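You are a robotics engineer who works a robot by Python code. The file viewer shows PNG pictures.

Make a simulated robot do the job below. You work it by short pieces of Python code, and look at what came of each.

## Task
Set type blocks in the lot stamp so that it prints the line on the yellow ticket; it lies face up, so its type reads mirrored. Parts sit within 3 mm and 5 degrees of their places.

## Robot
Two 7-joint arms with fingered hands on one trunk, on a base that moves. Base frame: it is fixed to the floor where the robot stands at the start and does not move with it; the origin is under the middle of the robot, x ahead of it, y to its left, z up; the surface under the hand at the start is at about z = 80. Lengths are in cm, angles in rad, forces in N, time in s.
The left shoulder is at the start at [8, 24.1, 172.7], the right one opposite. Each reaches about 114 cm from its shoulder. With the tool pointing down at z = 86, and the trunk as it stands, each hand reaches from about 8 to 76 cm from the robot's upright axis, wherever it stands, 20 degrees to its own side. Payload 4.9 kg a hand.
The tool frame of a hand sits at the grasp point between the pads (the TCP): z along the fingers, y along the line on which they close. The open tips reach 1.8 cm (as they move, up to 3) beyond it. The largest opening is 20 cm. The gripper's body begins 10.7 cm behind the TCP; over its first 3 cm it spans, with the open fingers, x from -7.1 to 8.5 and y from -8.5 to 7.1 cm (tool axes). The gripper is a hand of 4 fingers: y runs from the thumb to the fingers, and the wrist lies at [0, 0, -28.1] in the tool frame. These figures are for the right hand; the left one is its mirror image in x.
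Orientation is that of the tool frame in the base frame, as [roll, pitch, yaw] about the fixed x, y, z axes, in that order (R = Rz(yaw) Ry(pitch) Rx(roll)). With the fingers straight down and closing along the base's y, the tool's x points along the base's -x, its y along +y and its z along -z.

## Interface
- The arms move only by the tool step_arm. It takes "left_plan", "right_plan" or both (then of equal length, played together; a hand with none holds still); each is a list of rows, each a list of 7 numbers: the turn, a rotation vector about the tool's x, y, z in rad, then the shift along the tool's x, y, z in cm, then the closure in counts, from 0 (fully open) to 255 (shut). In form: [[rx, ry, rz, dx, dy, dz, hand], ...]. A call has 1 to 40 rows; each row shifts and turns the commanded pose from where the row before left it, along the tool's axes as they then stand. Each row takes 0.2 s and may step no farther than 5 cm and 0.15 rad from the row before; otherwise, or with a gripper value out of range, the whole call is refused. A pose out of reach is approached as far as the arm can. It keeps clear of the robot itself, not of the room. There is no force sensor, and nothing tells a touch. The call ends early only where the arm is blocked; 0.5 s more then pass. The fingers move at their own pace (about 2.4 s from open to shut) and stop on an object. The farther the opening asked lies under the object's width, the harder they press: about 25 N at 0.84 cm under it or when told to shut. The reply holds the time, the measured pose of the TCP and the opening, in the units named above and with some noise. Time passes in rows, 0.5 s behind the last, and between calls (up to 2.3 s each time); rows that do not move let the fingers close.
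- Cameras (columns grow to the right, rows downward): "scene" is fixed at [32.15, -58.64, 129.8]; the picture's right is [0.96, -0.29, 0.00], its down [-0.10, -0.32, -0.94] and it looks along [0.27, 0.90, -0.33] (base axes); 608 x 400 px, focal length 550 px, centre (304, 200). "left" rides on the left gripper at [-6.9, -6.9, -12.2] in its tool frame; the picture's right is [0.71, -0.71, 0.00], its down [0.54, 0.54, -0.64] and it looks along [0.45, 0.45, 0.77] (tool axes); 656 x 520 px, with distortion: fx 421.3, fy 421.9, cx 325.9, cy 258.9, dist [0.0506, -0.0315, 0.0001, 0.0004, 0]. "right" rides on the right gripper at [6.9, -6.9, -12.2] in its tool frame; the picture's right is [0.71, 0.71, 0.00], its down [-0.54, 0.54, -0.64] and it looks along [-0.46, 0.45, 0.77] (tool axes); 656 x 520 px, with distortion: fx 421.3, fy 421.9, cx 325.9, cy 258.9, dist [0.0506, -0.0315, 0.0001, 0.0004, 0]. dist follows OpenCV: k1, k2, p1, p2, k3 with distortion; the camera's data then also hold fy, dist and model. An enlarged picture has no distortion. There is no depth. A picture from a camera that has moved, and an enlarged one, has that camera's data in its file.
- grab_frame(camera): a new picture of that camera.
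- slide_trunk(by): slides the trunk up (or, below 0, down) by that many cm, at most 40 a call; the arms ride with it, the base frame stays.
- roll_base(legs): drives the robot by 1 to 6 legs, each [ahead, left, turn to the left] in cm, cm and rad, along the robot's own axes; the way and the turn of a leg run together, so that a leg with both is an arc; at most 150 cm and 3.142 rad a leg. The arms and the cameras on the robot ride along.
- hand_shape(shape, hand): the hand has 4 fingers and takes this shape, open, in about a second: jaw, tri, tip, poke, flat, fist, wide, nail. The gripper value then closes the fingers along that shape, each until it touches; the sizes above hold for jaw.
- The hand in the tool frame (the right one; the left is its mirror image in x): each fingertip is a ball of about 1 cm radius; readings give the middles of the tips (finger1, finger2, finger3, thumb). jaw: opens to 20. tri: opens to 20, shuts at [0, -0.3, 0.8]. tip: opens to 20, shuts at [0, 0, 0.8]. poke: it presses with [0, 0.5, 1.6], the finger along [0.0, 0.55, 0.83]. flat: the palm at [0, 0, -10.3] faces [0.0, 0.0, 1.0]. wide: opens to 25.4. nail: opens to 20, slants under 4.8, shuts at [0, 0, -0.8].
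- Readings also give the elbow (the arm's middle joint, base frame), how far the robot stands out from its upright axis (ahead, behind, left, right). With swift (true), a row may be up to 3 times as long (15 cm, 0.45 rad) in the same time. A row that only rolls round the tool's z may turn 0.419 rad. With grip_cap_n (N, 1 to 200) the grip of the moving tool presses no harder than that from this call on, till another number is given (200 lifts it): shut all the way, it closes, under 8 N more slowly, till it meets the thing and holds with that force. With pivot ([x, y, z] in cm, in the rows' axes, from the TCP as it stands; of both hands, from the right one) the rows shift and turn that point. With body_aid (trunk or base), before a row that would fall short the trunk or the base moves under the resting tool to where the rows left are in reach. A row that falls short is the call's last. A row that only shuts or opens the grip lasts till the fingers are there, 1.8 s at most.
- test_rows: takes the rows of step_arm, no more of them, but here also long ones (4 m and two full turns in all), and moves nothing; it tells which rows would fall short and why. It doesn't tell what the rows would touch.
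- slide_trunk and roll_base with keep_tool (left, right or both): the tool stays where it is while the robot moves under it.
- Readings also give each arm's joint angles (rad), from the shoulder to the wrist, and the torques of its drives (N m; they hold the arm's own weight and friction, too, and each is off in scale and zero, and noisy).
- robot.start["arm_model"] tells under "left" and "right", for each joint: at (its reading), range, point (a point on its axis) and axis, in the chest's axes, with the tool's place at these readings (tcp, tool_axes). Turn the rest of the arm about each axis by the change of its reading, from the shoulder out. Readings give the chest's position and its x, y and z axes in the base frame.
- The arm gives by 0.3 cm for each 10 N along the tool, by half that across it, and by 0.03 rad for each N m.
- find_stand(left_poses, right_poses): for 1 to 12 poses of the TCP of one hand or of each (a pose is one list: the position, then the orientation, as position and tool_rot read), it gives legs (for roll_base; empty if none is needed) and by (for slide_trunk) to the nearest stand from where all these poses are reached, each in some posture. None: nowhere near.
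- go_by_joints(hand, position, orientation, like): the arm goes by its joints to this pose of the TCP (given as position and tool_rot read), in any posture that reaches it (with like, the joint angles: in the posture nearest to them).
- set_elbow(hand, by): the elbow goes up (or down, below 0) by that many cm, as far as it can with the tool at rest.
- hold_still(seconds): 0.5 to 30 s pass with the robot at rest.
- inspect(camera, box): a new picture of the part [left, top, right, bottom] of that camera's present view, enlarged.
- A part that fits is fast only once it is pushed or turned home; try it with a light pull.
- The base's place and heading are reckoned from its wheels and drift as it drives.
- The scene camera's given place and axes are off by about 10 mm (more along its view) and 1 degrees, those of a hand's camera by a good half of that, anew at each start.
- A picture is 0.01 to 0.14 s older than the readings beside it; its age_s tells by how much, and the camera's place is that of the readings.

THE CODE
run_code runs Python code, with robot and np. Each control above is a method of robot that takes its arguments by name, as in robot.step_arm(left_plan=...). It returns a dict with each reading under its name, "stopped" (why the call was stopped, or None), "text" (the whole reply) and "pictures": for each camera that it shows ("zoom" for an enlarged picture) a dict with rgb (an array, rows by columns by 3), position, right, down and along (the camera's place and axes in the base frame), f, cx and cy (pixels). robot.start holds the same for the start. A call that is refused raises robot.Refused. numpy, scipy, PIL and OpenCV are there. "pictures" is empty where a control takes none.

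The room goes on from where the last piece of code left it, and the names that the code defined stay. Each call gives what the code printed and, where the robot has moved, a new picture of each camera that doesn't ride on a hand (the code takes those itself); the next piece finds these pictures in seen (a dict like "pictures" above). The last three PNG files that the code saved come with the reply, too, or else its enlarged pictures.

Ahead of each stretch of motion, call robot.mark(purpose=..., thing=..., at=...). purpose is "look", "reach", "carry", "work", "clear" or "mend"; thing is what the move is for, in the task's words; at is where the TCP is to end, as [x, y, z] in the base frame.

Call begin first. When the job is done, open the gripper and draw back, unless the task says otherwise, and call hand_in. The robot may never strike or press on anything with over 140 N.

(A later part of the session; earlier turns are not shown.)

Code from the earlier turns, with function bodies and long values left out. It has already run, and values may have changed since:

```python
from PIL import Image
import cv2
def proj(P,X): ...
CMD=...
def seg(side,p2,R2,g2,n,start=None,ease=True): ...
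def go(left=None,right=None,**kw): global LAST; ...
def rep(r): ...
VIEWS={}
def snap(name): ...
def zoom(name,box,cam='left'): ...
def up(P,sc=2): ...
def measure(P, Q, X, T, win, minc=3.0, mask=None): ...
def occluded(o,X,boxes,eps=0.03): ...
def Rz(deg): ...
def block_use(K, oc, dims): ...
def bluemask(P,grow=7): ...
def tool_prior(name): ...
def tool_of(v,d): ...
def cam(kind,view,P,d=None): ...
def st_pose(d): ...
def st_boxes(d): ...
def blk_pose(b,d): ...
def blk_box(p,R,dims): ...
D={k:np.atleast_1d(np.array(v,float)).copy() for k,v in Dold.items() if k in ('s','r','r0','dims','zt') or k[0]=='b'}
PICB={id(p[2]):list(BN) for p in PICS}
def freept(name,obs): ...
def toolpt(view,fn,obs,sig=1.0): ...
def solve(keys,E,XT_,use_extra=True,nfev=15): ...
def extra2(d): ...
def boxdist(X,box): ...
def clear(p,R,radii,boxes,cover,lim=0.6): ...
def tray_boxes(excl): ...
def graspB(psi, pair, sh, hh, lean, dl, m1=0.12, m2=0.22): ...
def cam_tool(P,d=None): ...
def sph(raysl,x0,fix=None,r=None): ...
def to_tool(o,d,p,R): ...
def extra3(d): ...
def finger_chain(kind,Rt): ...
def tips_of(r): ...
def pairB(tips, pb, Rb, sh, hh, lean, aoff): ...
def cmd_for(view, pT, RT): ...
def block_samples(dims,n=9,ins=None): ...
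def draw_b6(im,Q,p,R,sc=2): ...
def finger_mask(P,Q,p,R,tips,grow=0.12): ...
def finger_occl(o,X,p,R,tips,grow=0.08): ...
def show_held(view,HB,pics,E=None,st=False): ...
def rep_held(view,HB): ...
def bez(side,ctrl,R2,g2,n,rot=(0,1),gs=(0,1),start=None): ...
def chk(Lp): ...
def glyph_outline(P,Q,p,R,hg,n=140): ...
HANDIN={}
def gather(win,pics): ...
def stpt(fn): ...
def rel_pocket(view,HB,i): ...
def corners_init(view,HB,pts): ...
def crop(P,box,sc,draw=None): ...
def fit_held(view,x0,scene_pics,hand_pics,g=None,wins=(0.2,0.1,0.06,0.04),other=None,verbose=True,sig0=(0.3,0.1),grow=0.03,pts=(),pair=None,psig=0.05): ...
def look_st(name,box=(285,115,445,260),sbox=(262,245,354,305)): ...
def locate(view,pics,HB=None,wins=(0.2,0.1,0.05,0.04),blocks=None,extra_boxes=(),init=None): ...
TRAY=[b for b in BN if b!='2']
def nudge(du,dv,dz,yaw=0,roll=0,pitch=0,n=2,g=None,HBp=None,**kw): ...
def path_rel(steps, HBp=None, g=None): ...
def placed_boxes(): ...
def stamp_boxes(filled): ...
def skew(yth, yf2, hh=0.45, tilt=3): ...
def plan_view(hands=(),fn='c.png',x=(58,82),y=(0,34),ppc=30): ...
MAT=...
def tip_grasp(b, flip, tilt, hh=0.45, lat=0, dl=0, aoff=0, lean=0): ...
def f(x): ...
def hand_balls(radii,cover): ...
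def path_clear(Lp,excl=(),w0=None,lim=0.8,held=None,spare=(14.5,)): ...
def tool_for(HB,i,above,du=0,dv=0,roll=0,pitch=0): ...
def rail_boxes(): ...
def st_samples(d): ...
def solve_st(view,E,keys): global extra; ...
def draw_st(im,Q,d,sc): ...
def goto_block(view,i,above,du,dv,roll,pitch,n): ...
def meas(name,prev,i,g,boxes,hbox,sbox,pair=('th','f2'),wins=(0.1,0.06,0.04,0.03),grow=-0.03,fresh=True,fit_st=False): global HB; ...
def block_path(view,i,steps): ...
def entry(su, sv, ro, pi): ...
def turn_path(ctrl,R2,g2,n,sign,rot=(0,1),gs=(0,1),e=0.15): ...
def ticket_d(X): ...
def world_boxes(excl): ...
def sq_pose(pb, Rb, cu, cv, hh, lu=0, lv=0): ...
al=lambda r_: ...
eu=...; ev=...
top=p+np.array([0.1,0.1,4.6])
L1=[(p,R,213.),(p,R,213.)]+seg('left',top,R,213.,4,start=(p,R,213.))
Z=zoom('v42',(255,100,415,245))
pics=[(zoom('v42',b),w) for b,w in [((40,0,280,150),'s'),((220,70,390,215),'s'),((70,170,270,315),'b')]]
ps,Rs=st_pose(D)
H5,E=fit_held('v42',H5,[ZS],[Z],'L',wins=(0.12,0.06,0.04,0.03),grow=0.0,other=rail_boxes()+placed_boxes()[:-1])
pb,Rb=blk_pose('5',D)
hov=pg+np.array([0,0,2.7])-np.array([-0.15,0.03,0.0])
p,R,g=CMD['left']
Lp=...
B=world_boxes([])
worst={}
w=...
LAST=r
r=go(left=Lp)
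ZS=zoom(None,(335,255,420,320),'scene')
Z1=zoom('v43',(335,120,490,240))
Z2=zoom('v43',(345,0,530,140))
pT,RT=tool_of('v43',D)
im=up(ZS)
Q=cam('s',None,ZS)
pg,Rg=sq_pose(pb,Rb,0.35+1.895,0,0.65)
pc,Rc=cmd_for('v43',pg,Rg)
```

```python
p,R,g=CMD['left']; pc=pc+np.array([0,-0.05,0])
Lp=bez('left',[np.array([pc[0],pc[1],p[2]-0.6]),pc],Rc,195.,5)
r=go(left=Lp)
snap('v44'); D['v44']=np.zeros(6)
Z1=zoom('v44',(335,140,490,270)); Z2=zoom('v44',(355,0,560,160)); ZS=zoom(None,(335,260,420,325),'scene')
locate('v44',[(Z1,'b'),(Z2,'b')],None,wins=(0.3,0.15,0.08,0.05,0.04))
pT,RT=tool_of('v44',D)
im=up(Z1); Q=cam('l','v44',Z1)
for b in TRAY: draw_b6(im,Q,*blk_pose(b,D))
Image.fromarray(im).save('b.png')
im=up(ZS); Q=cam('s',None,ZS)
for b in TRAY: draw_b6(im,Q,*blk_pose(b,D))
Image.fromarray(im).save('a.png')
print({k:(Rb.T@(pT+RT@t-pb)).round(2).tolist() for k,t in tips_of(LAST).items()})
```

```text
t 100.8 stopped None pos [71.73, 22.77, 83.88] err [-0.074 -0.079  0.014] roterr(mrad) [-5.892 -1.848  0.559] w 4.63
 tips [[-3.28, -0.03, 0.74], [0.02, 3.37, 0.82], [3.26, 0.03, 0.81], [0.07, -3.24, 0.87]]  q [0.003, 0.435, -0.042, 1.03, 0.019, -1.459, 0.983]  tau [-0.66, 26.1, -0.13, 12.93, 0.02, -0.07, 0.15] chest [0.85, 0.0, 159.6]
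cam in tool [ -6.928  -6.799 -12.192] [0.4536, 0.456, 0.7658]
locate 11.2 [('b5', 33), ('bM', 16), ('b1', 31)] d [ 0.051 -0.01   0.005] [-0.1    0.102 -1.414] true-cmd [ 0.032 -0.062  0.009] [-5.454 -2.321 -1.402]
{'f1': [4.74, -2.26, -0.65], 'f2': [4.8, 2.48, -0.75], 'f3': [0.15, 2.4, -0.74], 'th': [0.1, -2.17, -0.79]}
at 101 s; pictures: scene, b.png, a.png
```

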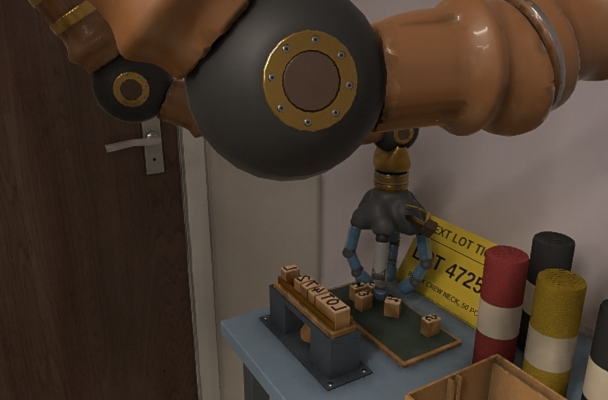

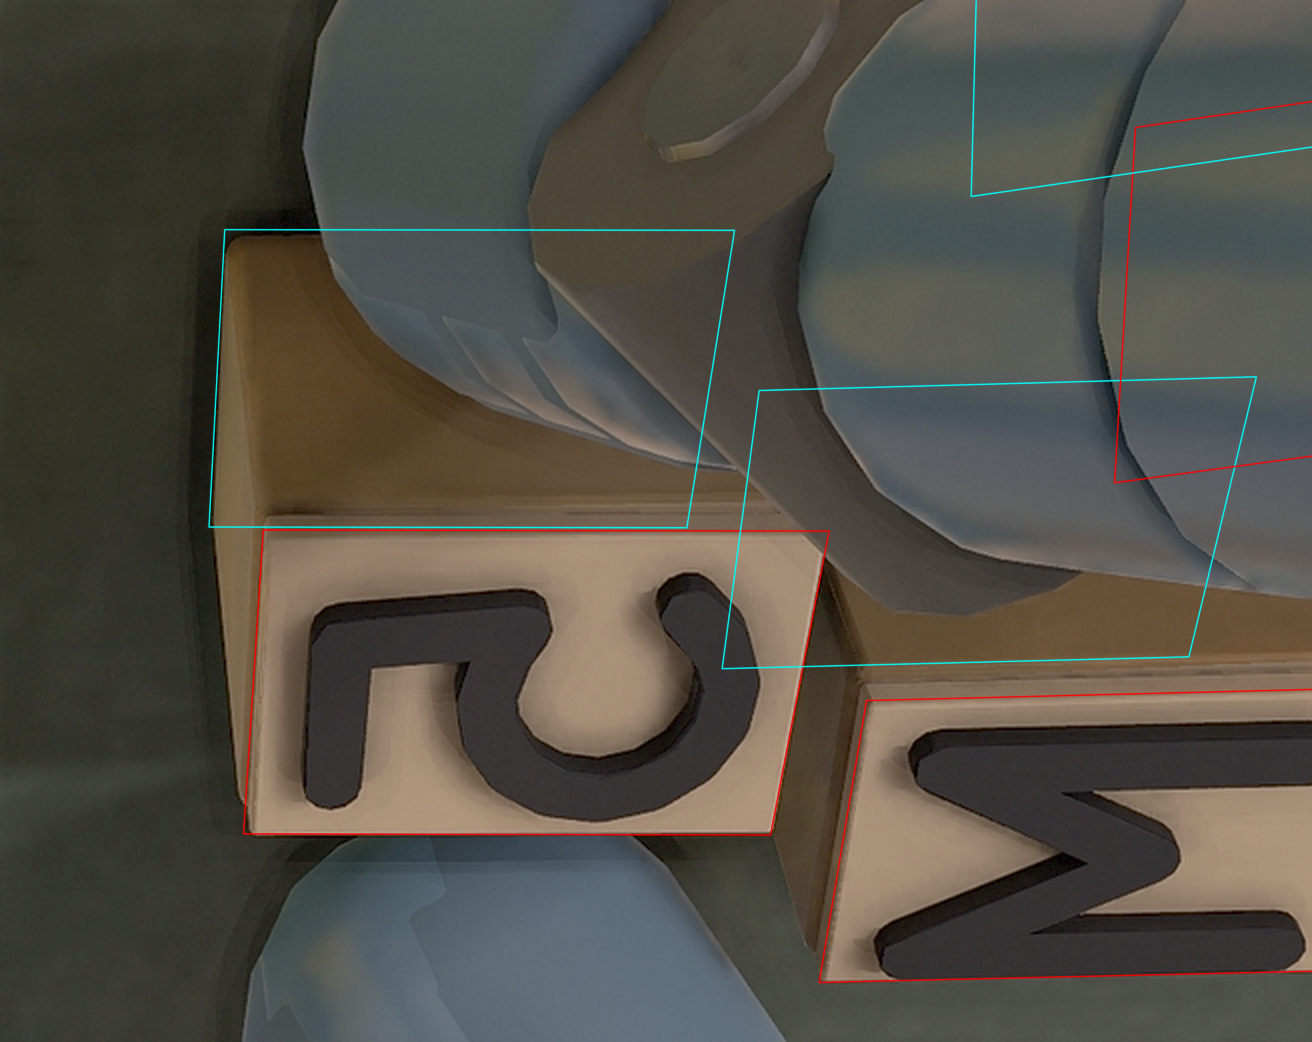

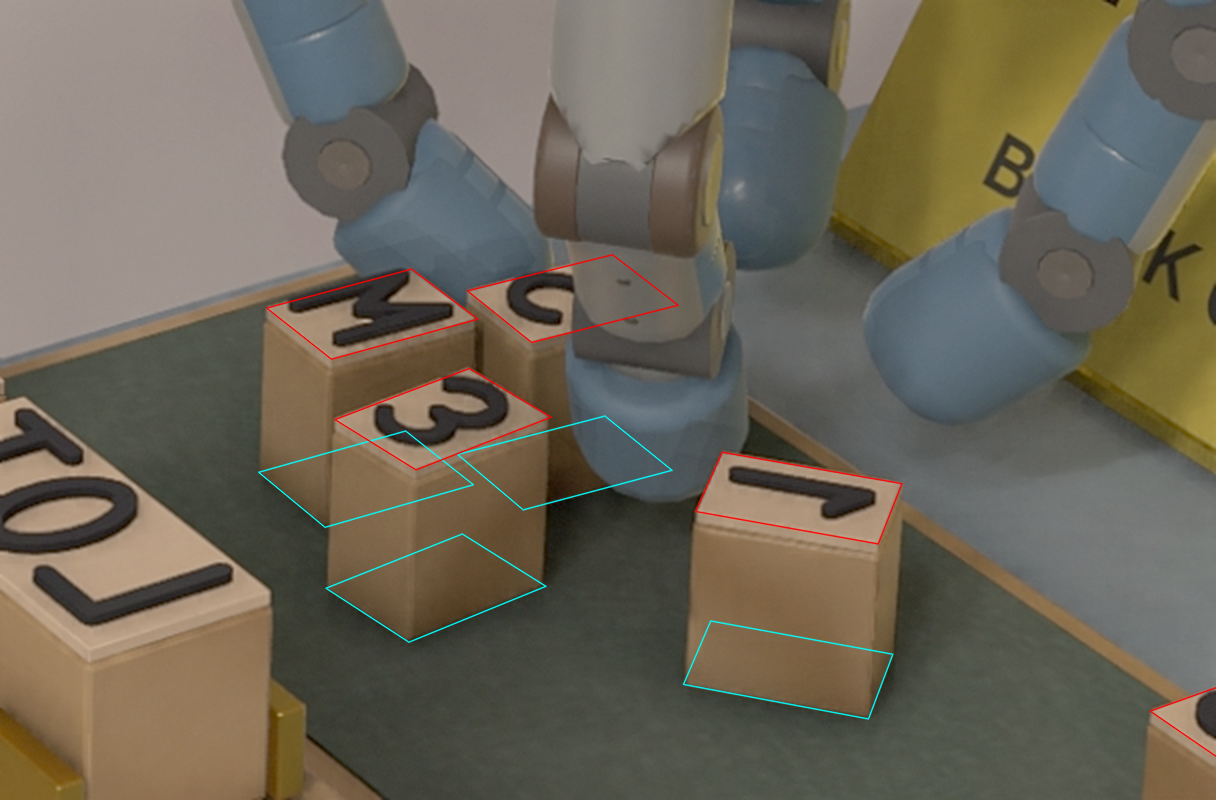

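```python
p,R,g=CMD['left']; dlt=Rb@np.array([-0.15,-0.12,0])
Lp=[(p+dlt,R,195.),(p+dlt,R,217.),(p+dlt,R,217.)]
r=go(left=Lp,grip_cap_n=10)
snap('v45'); D['v45']=np.zeros(6)
Z=zoom('v45',(300,140,470,275)); Z1=zoom('v45',(410,170,520,270)); Z2=zoom('v45',(355,0,560,160)); ZS=zoom(None,(335,260,420,325),'scene')
pT,RT=tool_of('v45',D); HB=(RT.T@(pb+Rb@np.array([0.3,0,0])-pT),RT.T@Rb)
locate('v45',[(Z1,'b'),(Z2,'b')],HB,init='v44',blocks=['M','3','1'])
oth=[blk_box(*blk_pose(b,D),D['dims']) for b in 'M31']
HB,E=fit_held('v45',HB,[ZS],[Z],'5',wins=(0.3,0.15,0.08,0.05,0.04),grow=-0.03,other=oth); rep_held('v45',HB)
pT,RT=tool_of('v45',D); print('block moved',Rb.T@(pT+RT@HB[0]-pb))
show_held('v45',HB,[('s',ZS),('l',Z)],E)
```

```text
t 102.2 stopped None pos [71.51, 22.76, 83.75] err [-0.166  0.054 -0.116] roterr(mrad) [-5.892 -1.848  0.559] w 3.07
 tips [[-1.41, 0.01, 0.32], [0.02, 1.55, 0.36], [2.17, 0.43, 0.6], [0.06, -2.08, 0.62]]  q [0.002, 0.428, -0.042, 1.038, 0.019, -1.459, 0.984]  tau [-1.01, 26.19, -0.16, 12.96, 0.06, 0.03, 0.17] chest [0.84, 0.0, 159.6]
cam in tool [ -6.946  -6.996 -12.371] [0.4541, 0.4569, 0.765]
locate 9.1 [('bM', 15), ('b3', 4), ('b1', 28)] d [ 0.059 -0.045 -0.09 ] [ 0.113  0.074 -0.363] true-cmd [-0.1   -0.042 -0.119] [-4.694 -1.75  -1.162]
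held cost 12.5 n [32, 108] sd [0.02  0.015 0.026] [0.467 0.378 0.454]
in tool [ 1.489 -1.204  0.27 ] world euler [ 9.394 -6.083 -0.421]
  f1 [ 3.047 -0.727 -0.255]
  f2 [ 2.76   1.325 -0.61 ]
  f3 [ 0.345  1.643 -0.65 ]
  th [ 0.625 -1.587 -0.157]
block moved [ 0.254  0.197 -0.322]
at 102 s; pictures: scene, a.png, b.png
```

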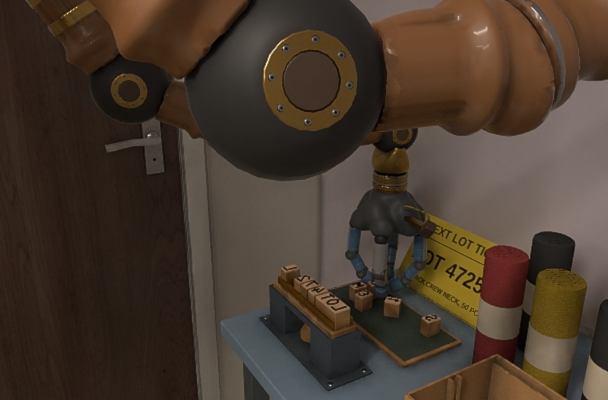

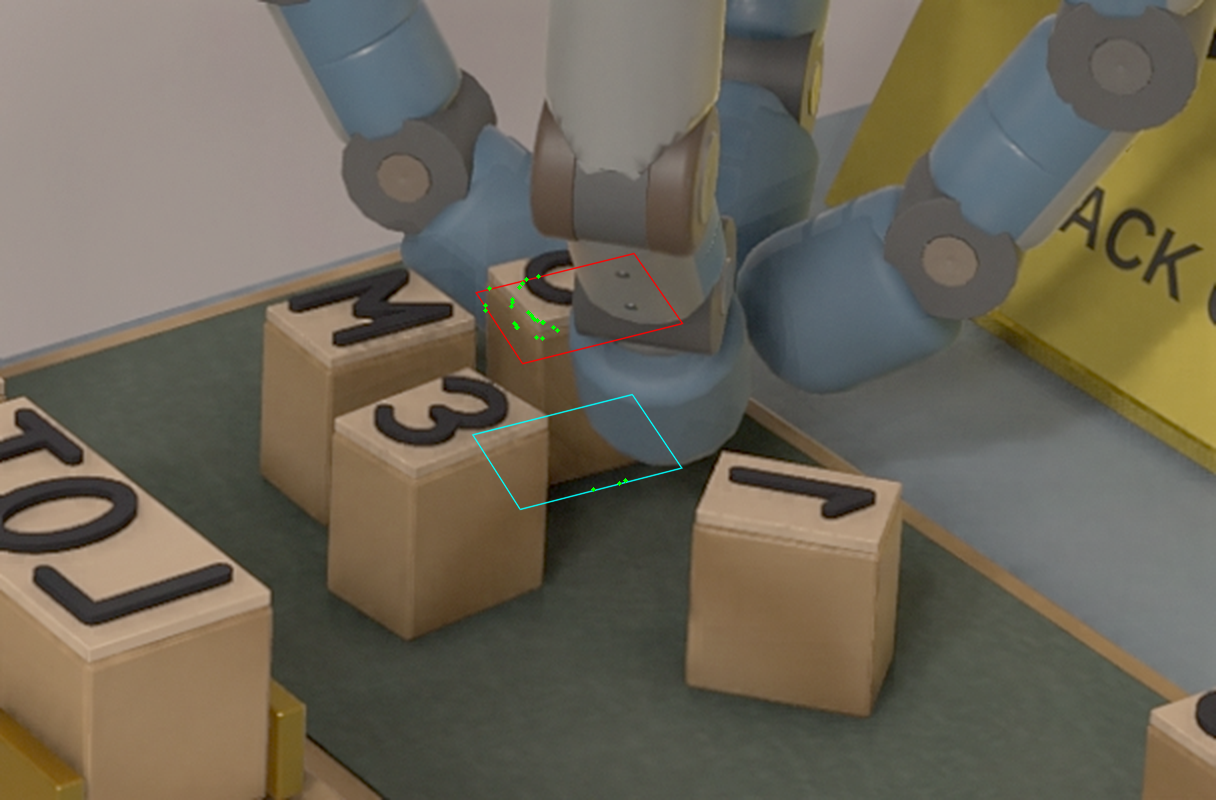

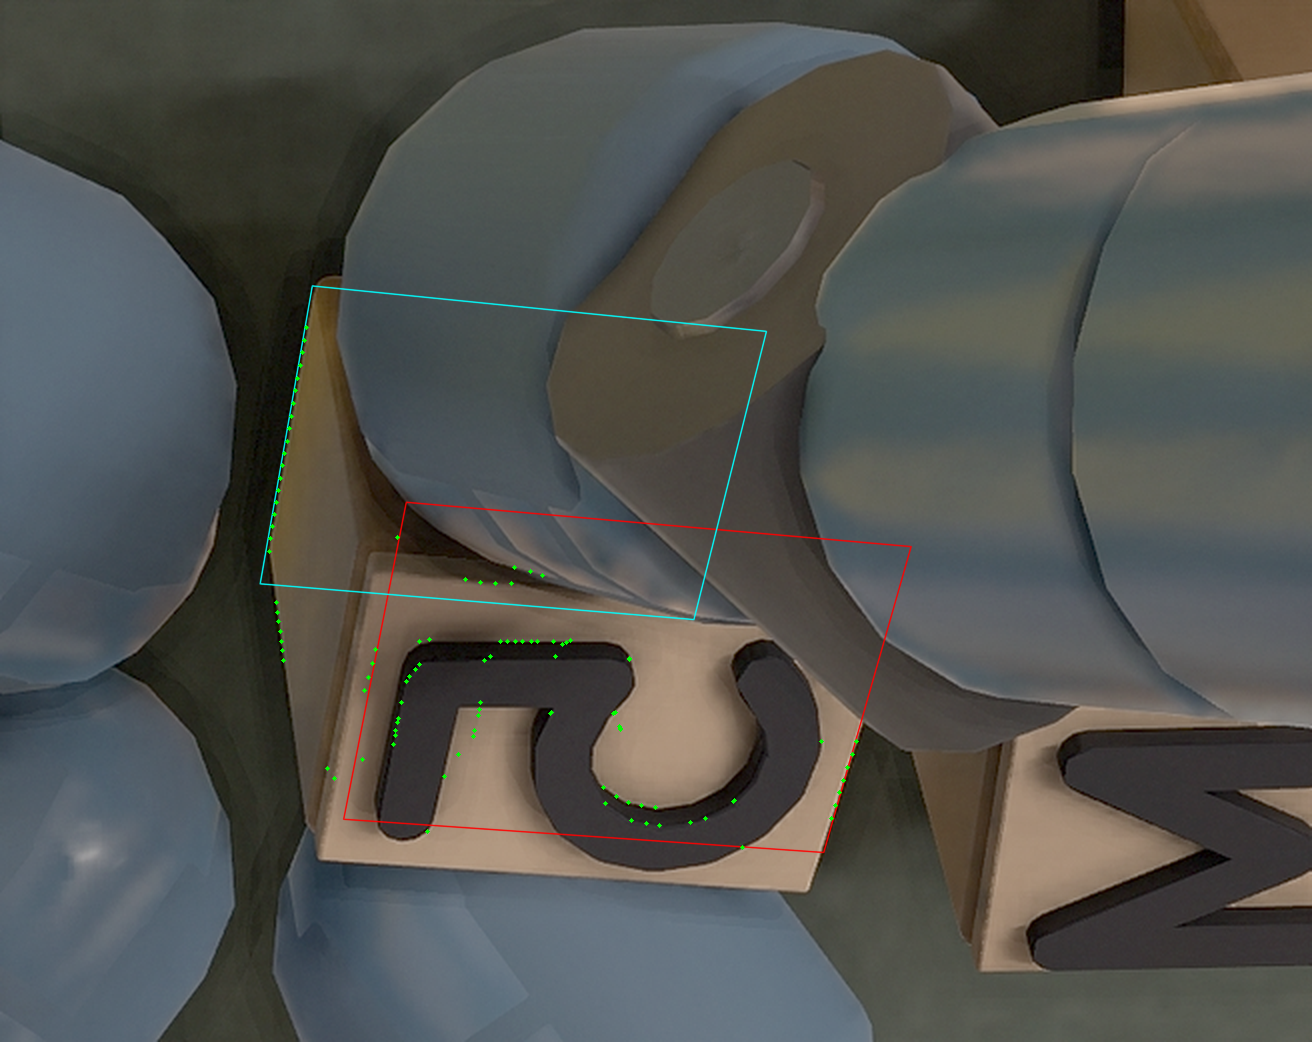

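```python
Qh=cam('l','v45',Z); Qs=cam('s',None,ZS); a_,b_,c_=D['dims'][0]/2,D['dims'][1]/2,D['dims'][2]
HB=(RT.T@(pb+Rb@np.array([0.4,0.3,0.1])-pT),RT.T@Rb)
HB=corners_init('v45',HB,[(Qh,[a_,-b_,0],(372,552)),(Qh,[a_,b_,0],(316,859)),(Qh,[-a_,b_,0],(809,892)),(Qh,[a_,-b_,-c_],(316,272)),(Qh,[a_,b_,-c_],(266,560)),(Qs,[-a_,b_,0],(486,267)),(Qs,[-a_,-b_,0],(535,322))])
HB,E=fit_held('v45',HB,[ZS],[Z],'5',wins=(0.08,0.05,0.04),grow=-0.03,other=oth); rep_held('v45',HB)
print('block moved',Rb.T@(pT+RT@HB[0]-pb))
show_held('v45',HB,[('s',ZS),('l',Z)],E)
```

```text
init [-0.104 -0.114 -0.031 -0.069 -0.029  0.141] [-0.3  0.  -3.3  0.3  3.5  1.7  0.  -0.7 -0.6 -0.4 -1.2  0.7 -0.3  3. ]
held cost 13.3 n [47, 256] sd [0.008 0.007 0.011] [0.307 0.272 0.265]
in tool [ 1.381 -1.099 -0.176] world euler [ 0.197 -3.897  1.21 ]
  f1 [ 2.86  -0.786 -0.685]
  f2 [ 2.633  1.304 -0.722]
  f3 [ 0.23   1.692 -0.803]
  th [ 0.417 -1.582 -0.816]
block moved [0.405 0.196 0.124]
at 102 s; pictures: a.png, b.png
```

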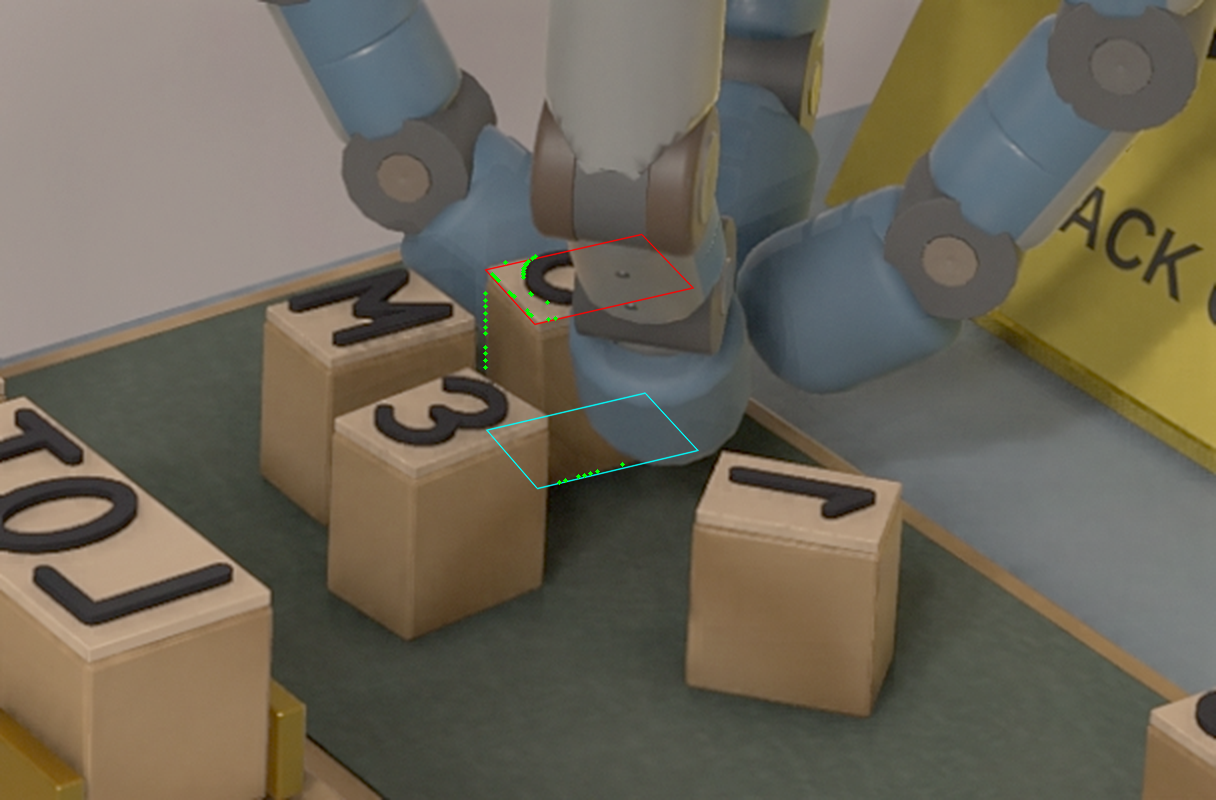

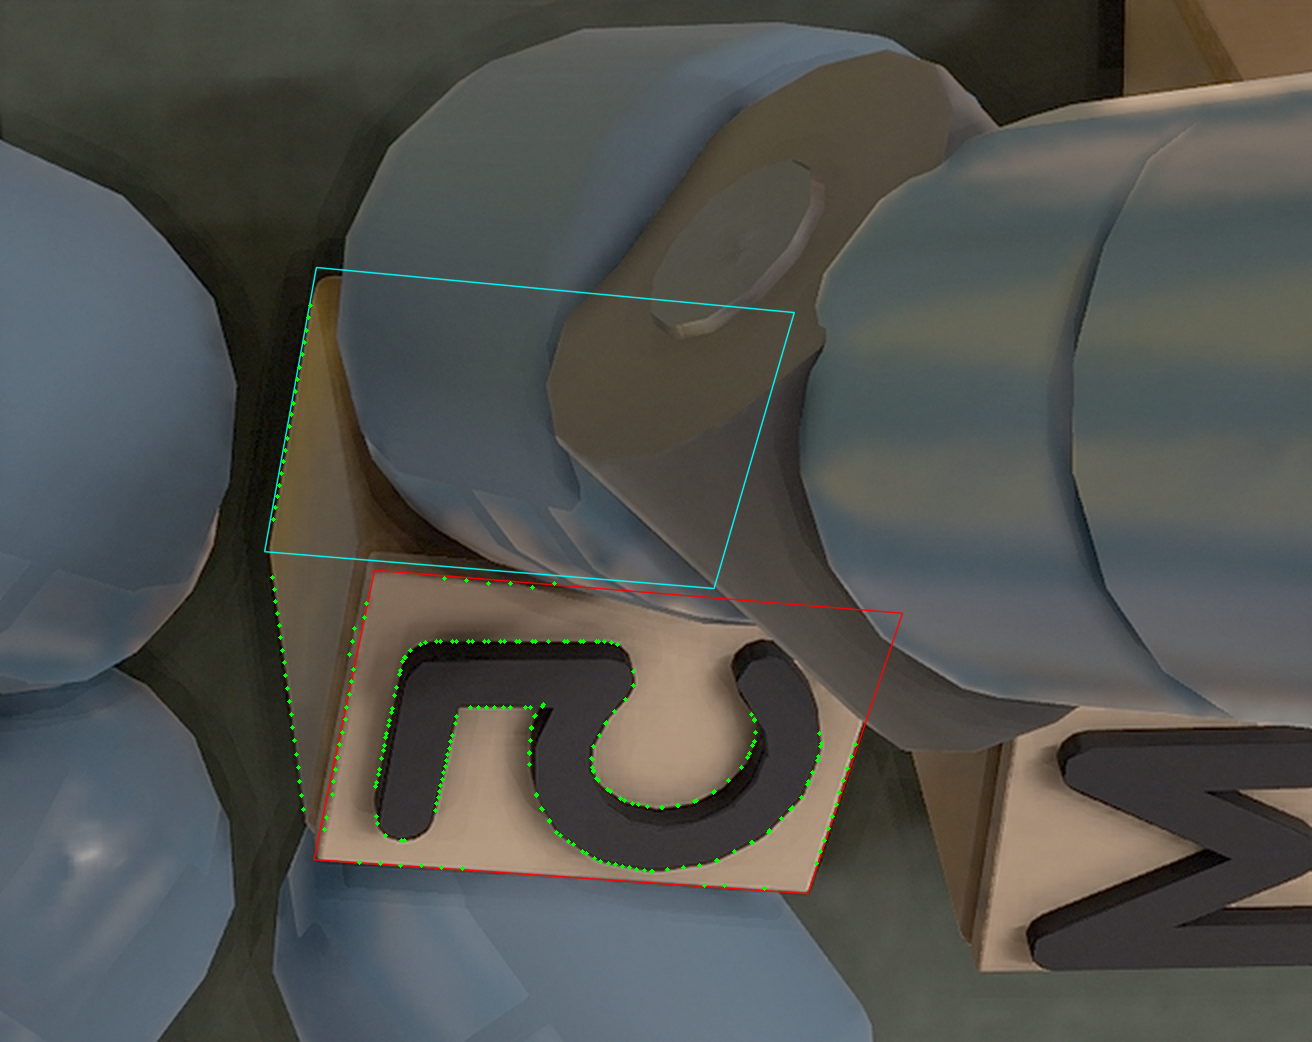

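```python
p,R,g=CMD['left']; dv=Rb@np.array([0.0,3.8,0])
Lp=bez('left',[p+np.array([0,0,0.6]),p+dv*0.5+np.array([0,0,0.8]),p+dv+np.array([0,0,0.45])],R,217.,5)
B=world_boxes(['5']); worst={}
for q,Rq,_ in Lp:
    for rr in (2.1,2.5):
        for k,v in clear(q+(pT-p),RT,al(rr),B,False,1.5).items(): worst[k]=min(v,worst.get(k,9))
print(worst)
robot.mark(purpose='carry',thing='type block 5, out from behind block M',at=[float(x) for x in p+dv])
r=go(left=Lp)
snap('v46'); D['v46']=np.zeros(6)
Z=zoom('v46',(300,140,470,275)); ZS=zoom(None,(330,255,415,320),'scene')
Image.fromarray(up(VIEWS['v46']['P'])).save('c.png'); Image.fromarray(up(Z)).save('b.png'); Image.fromarray(up(ZS)).save('a.png')
```

```text
{'f1-floor': 1.13, 'f2-floor': 1.12, 'f3-M': 0.66, 'f3-floor': 1.12, 'th-M': 0.65, 'th-3': 1.22, 'th-floor': 1.13}
t 103.7 stopped None pos [70.84, 26.48, 84.37] err [-0.222  0.024  0.054] roterr(mrad) [-5.892 -1.848  0.559] w 3.04
 tips [[-1.84, 0.0, 0.47], [0.0, 1.83, 0.53], [2.47, 0.11, 0.67], [-0.04, -2.21, 0.71]]  q [0.056, 0.407, -0.026, 1.086, 0.014, -1.485, 0.92]  tau [-0.5, 25.29, -0.58, 13.08, 0.03, 0.03, 0.11] chest [0.83, 0.02, 159.6]
cam in tool [ -7.008  -6.877 -12.211] [0.455, 0.455, 0.7655]
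at 104 s; pictures: scene, c.png, b.png, a.png
```

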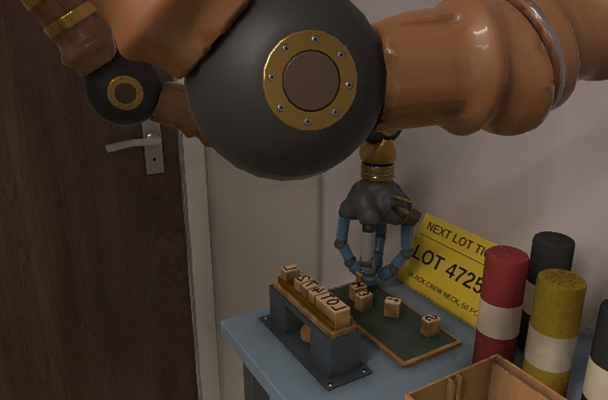

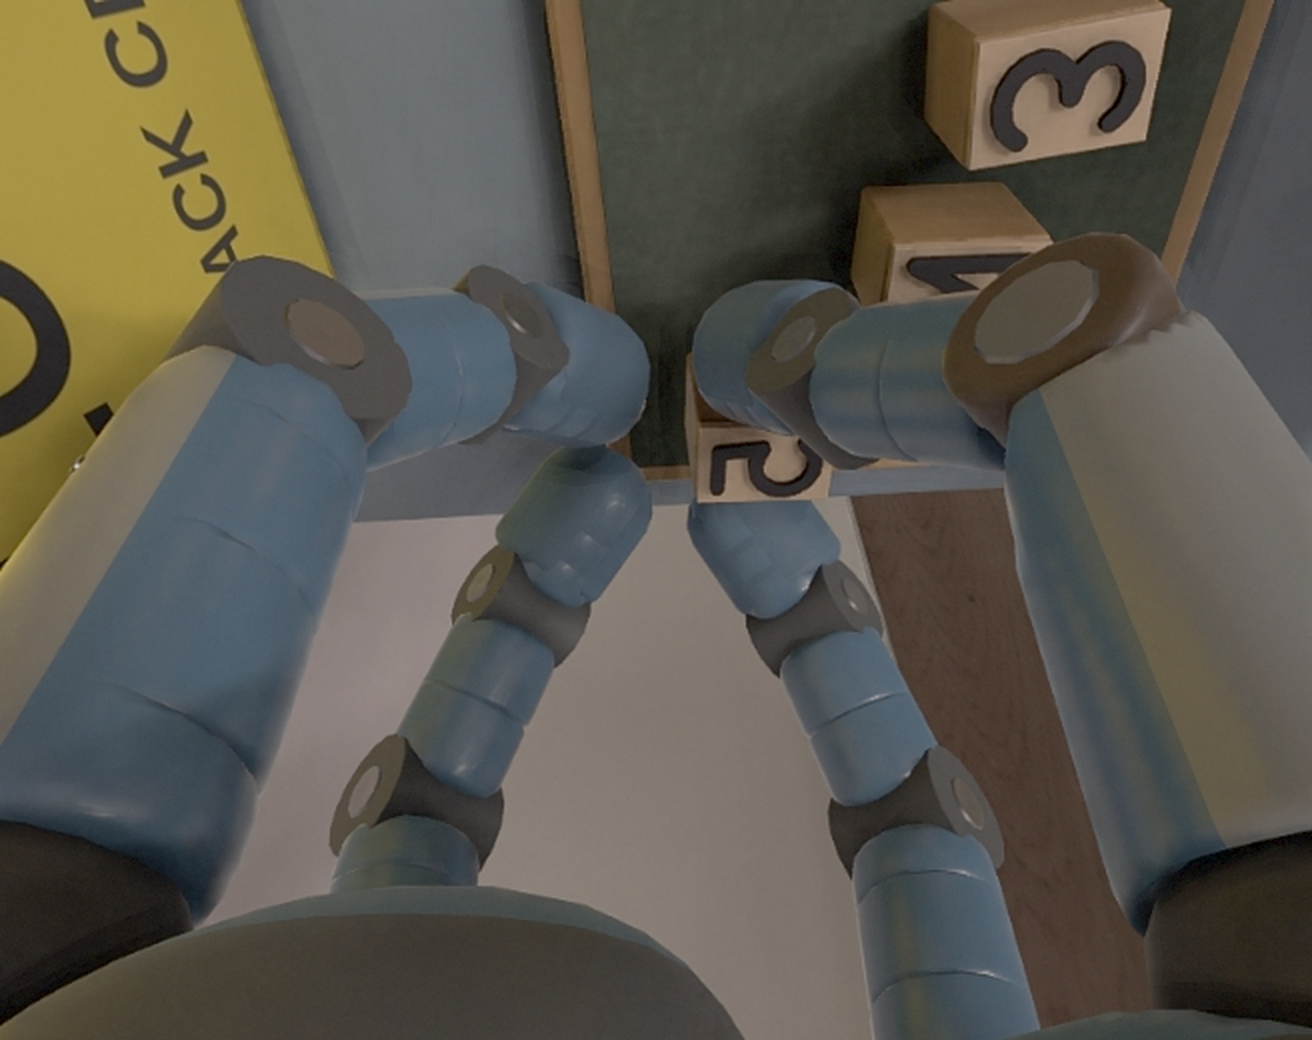

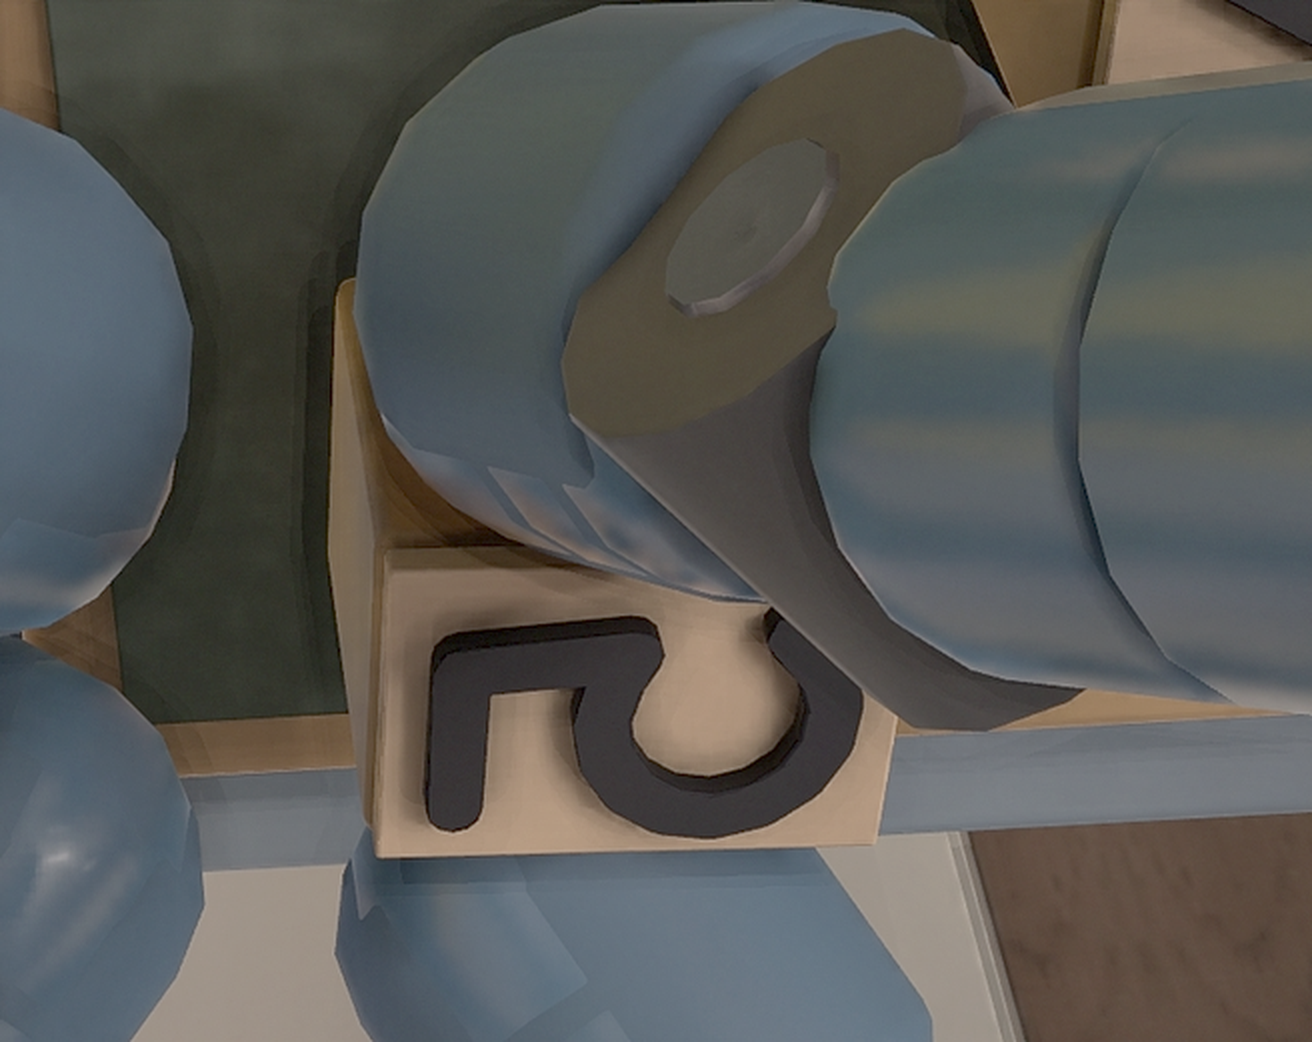

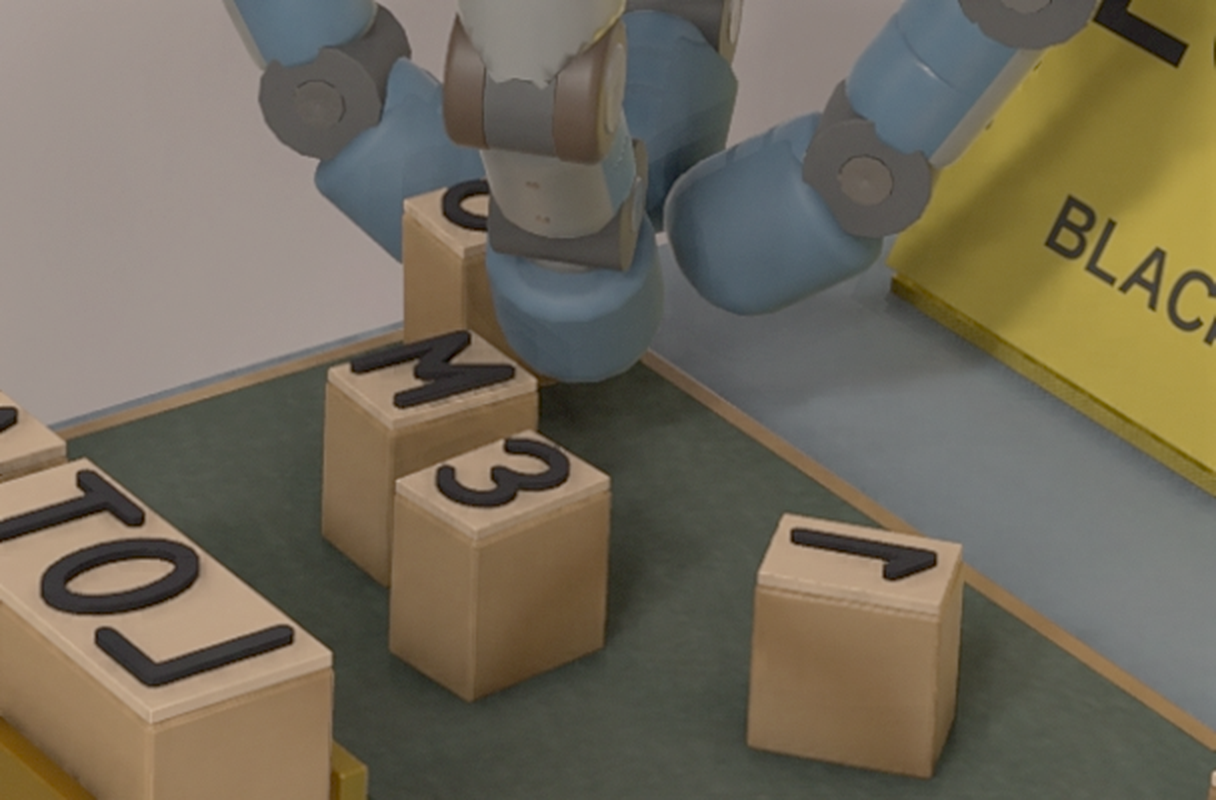

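```python
Z1=zoom('v46',(410,0,600,160))
locate('v46',[(Z1,'b')],HB,wins=(0.2,0.1,0.05,0.04),blocks=['M','3','1'])
Qh=cam('l','v46',Z); Qs=cam('s',None,ZS)
HB=corners_init('v46',HB,[(Qh,[a_,-b_,0],(384,566)),(Qh,[a_,b_,0],(374,858)),(Qh,[-a_,b_,0],(877,845)),(Qh,[a_,-b_,-c_],(337,274)),(Qh,[a_,b_,-c_],(327,565)),(Qs,[-a_,b_,0],(403,200)),(Qs,[-a_,-b_,0],(463,248))])
HB,E=fit_held('v46',HB,[ZS],[Z],'5',wins=(0.08,0.05,0.04),grow=-0.03,other=oth); rep_held('v46',HB)
pT,RT=tool_of('v46',D); pw,Rw=pT+RT@HB[0],RT@HB[1]
print('block moved',Rb.T@(pw-pb),'bottom corners above mat',[(pw+Rw@np.array([sa*a_,sb*b_,-c_]))[2]-81.067 for sa in(1,-1) for sb in (1,-1)])
print('to mat edges',(MAT[0]-pw)@eu,(MAT[0]-pw)@ev)
show_held('v46',HB,[('s',ZS),('l',Z)],E)
```

```text
locate 2.1 [('bM', 23), ('b3', 37)] d [ 0.055 -0.009  0.035] [0.12  0.046 0.22 ] true-cmd [-0.115 -0.013  0.091] [-5.171 -1.391  0.4  ]
init [ 0.089 -0.203  0.121  0.004  0.016 -0.139] [-1.  -2.1 -2.5  2.5  3.3  1.4 -0.8  0.8 -0.1 -2.4 -2.3  0.5 -1.2  1.7]
held cost 13.7 n [75, 250] sd [0.008 0.007 0.01 ] [0.288 0.292 0.233]
in tool [ 1.464 -1.301 -0.077] world euler [-0.25  -3.273  8.641]
  f1 [ 3.242 -1.363 -0.735]
  f2 [ 3.19   1.232 -0.789]
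  f3 [ 0.216  1.714 -0.759]
  th [ 0.403 -1.698 -0.814]
block moved [0.193 3.939 0.687] bottom corners above mat [np.float64(0.7614989370024858), np.float64(0.7693042770404901), np.float64(0.6136226847146276), np.float64(0.6214280247526318)]
to mat edges 2.798247684565251 2.5060653885137754
at 104 s; pictures: a.png, b.png
```

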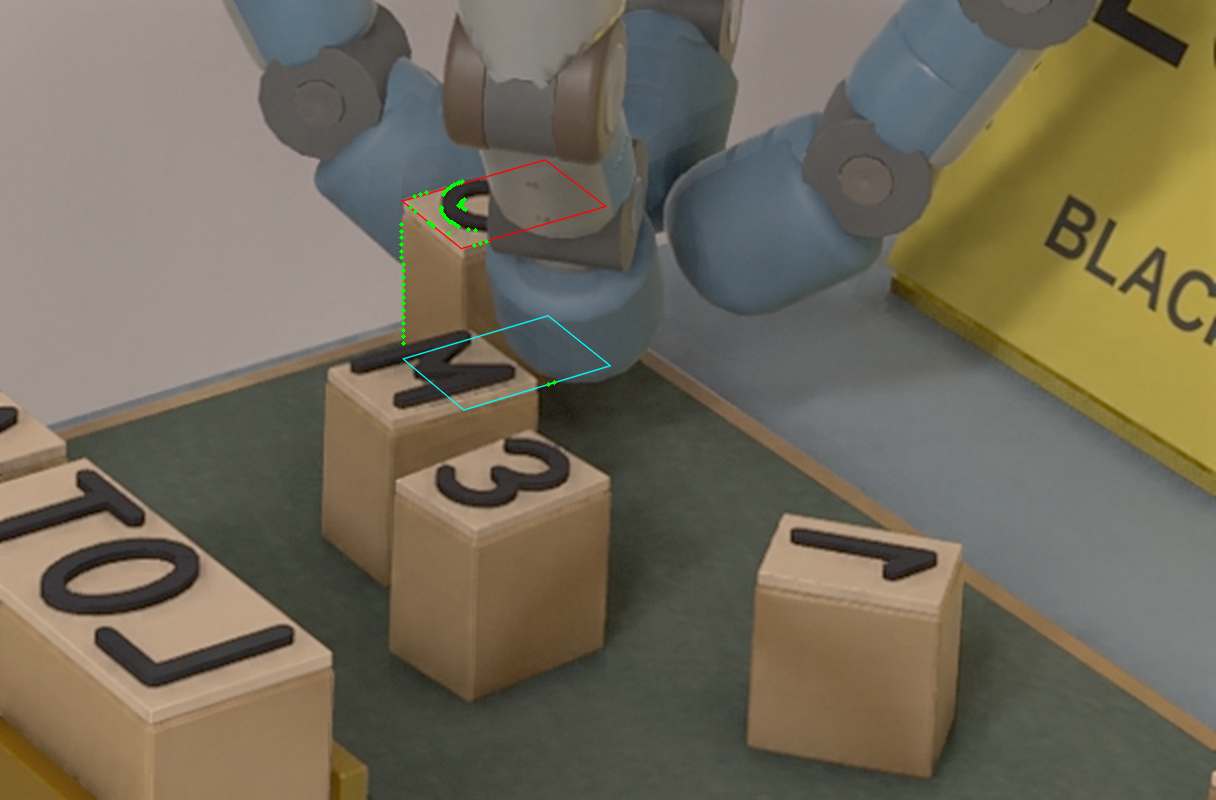

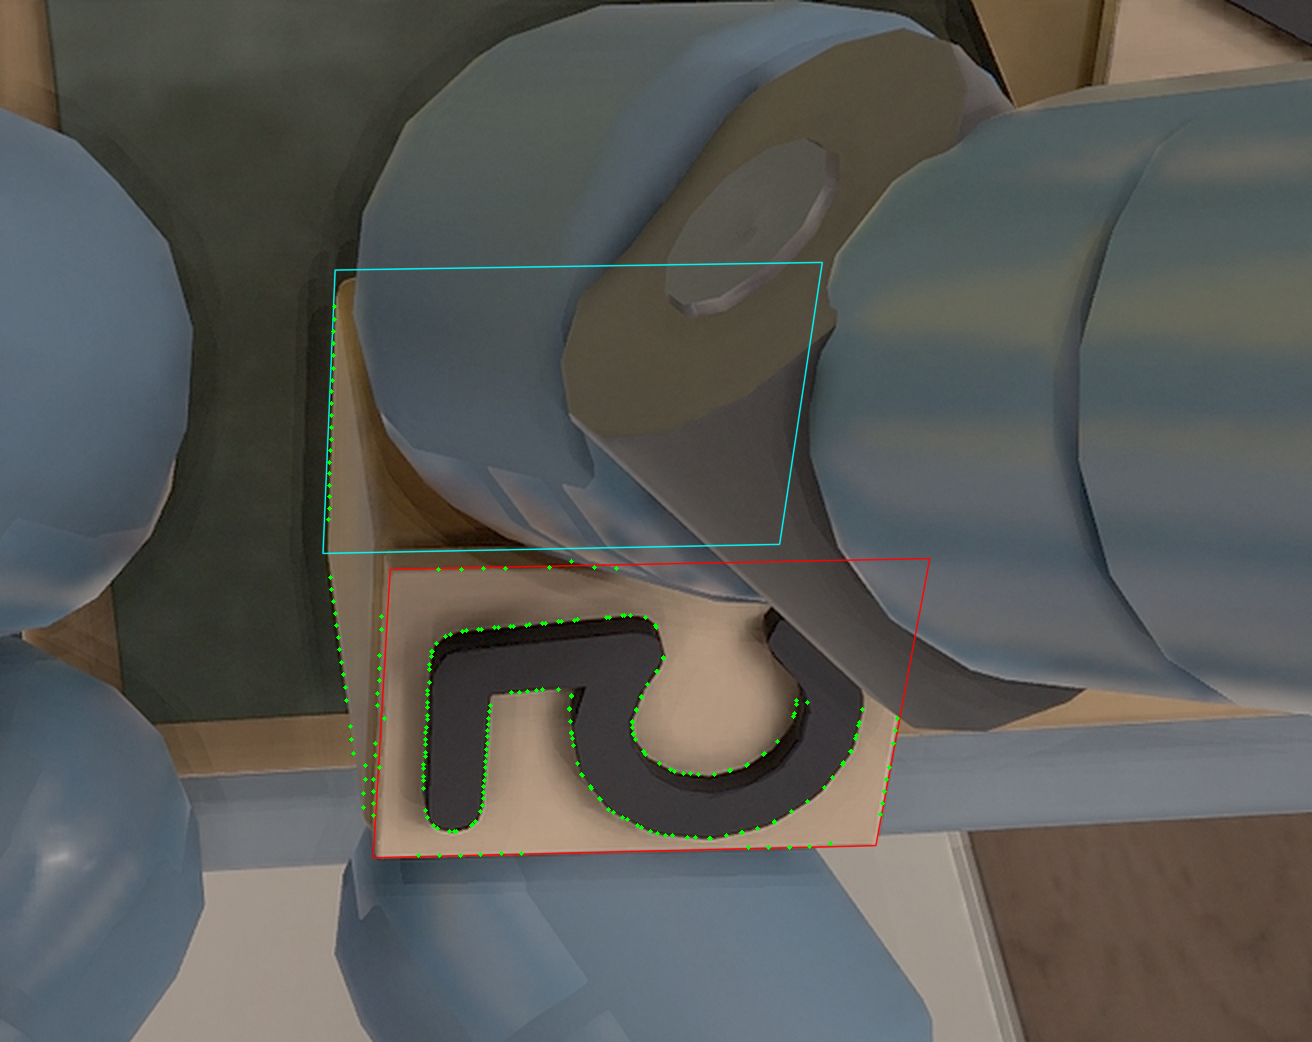

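```python
p,R,g=CMD['left']; d1=Rb@np.array([0.2,0.1,0])+np.array([0,0,-0.62])
for rr in (3.3,3.6): print(rr,clear(pT+d1,RT,al(rr),world_boxes(['5']),False,1.0))
Lp=seg('left',p+d1,R,217.,3)+[(p+d1,R,217.),(p+d1,R,196.),(p+d1,R,196.)]
r=go(left=Lp)
snap('v47'); D['v47']=np.zeros(6)
Z=zoom('v47',(320,140,490,275)); Z1=zoom('v47',(410,0,620,170)); ZS=zoom(None,(330,255,415,320),'scene')
D['b5']=np.r_[(pw+d1)[:2]+Rb[:2,0]*0.05,8.7]
locate('v47',[(Z1,'b')],None,wins=(0.2,0.1,0.05,0.04),blocks=['M','3','1'])
HANDIN[id(ZS)]=('v47',[]); PICB[id(ZS)]=['5']; HANDIN[id(Z)]=('v47',[]); PICB[id(Z)]=['5']
im=up(Z); draw_b6(im,cam('l','v47',Z),*blk_pose('5',D)); Image.fromarray(im).save('b.png')
im=up(ZS)
for b in TRAY: draw_b6(im,cam('s',None,ZS),*blk_pose(b,D))
Image.fromarray(im).save('a.png')
```

```text
3.3 {'f1-floor': 0.79, 'f2-floor': 0.78, 'f3-floor': 0.78, 'th-M': 0.19, 'th-floor': 0.79}
3.6 {'f1-floor': 0.79, 'f2-floor': 0.78, 'f3-floor': 0.78, 'th-M': 0.02, 'th-floor': 0.8}
t 105.8 stopped None pos [71.0, 26.4, 83.7] err [-0.243 -0.187  0.004] roterr(mrad) [-5.892 -1.848  0.559] w 4.69
 tips [[-3.23, -0.03, 0.86], [0.02, 3.24, 0.82], [3.29, -0.03, 0.84], [-0.11, -3.2, 0.73]]  q [0.056, 0.415, -0.026, 1.056, 0.014, -1.464, 0.92]  tau [-1.0, 25.56, -0.5, 13.37, 0.08, 0.03, 0.2] chest [0.83, 0.02, 159.6]
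cam in tool [ -6.908  -6.667 -12.212] [0.4556, 0.4564, 0.7643]
locate 1.8 [('bM', 11), ('b3', 40)] d [ 0.032 -0.021  0.044] [0.13  0.155 0.222] true-cmd [-0.137 -0.109  0.059] [-4.178 -1.524  0.455]
at 106 s; pictures: scene, b.png, a.png
```

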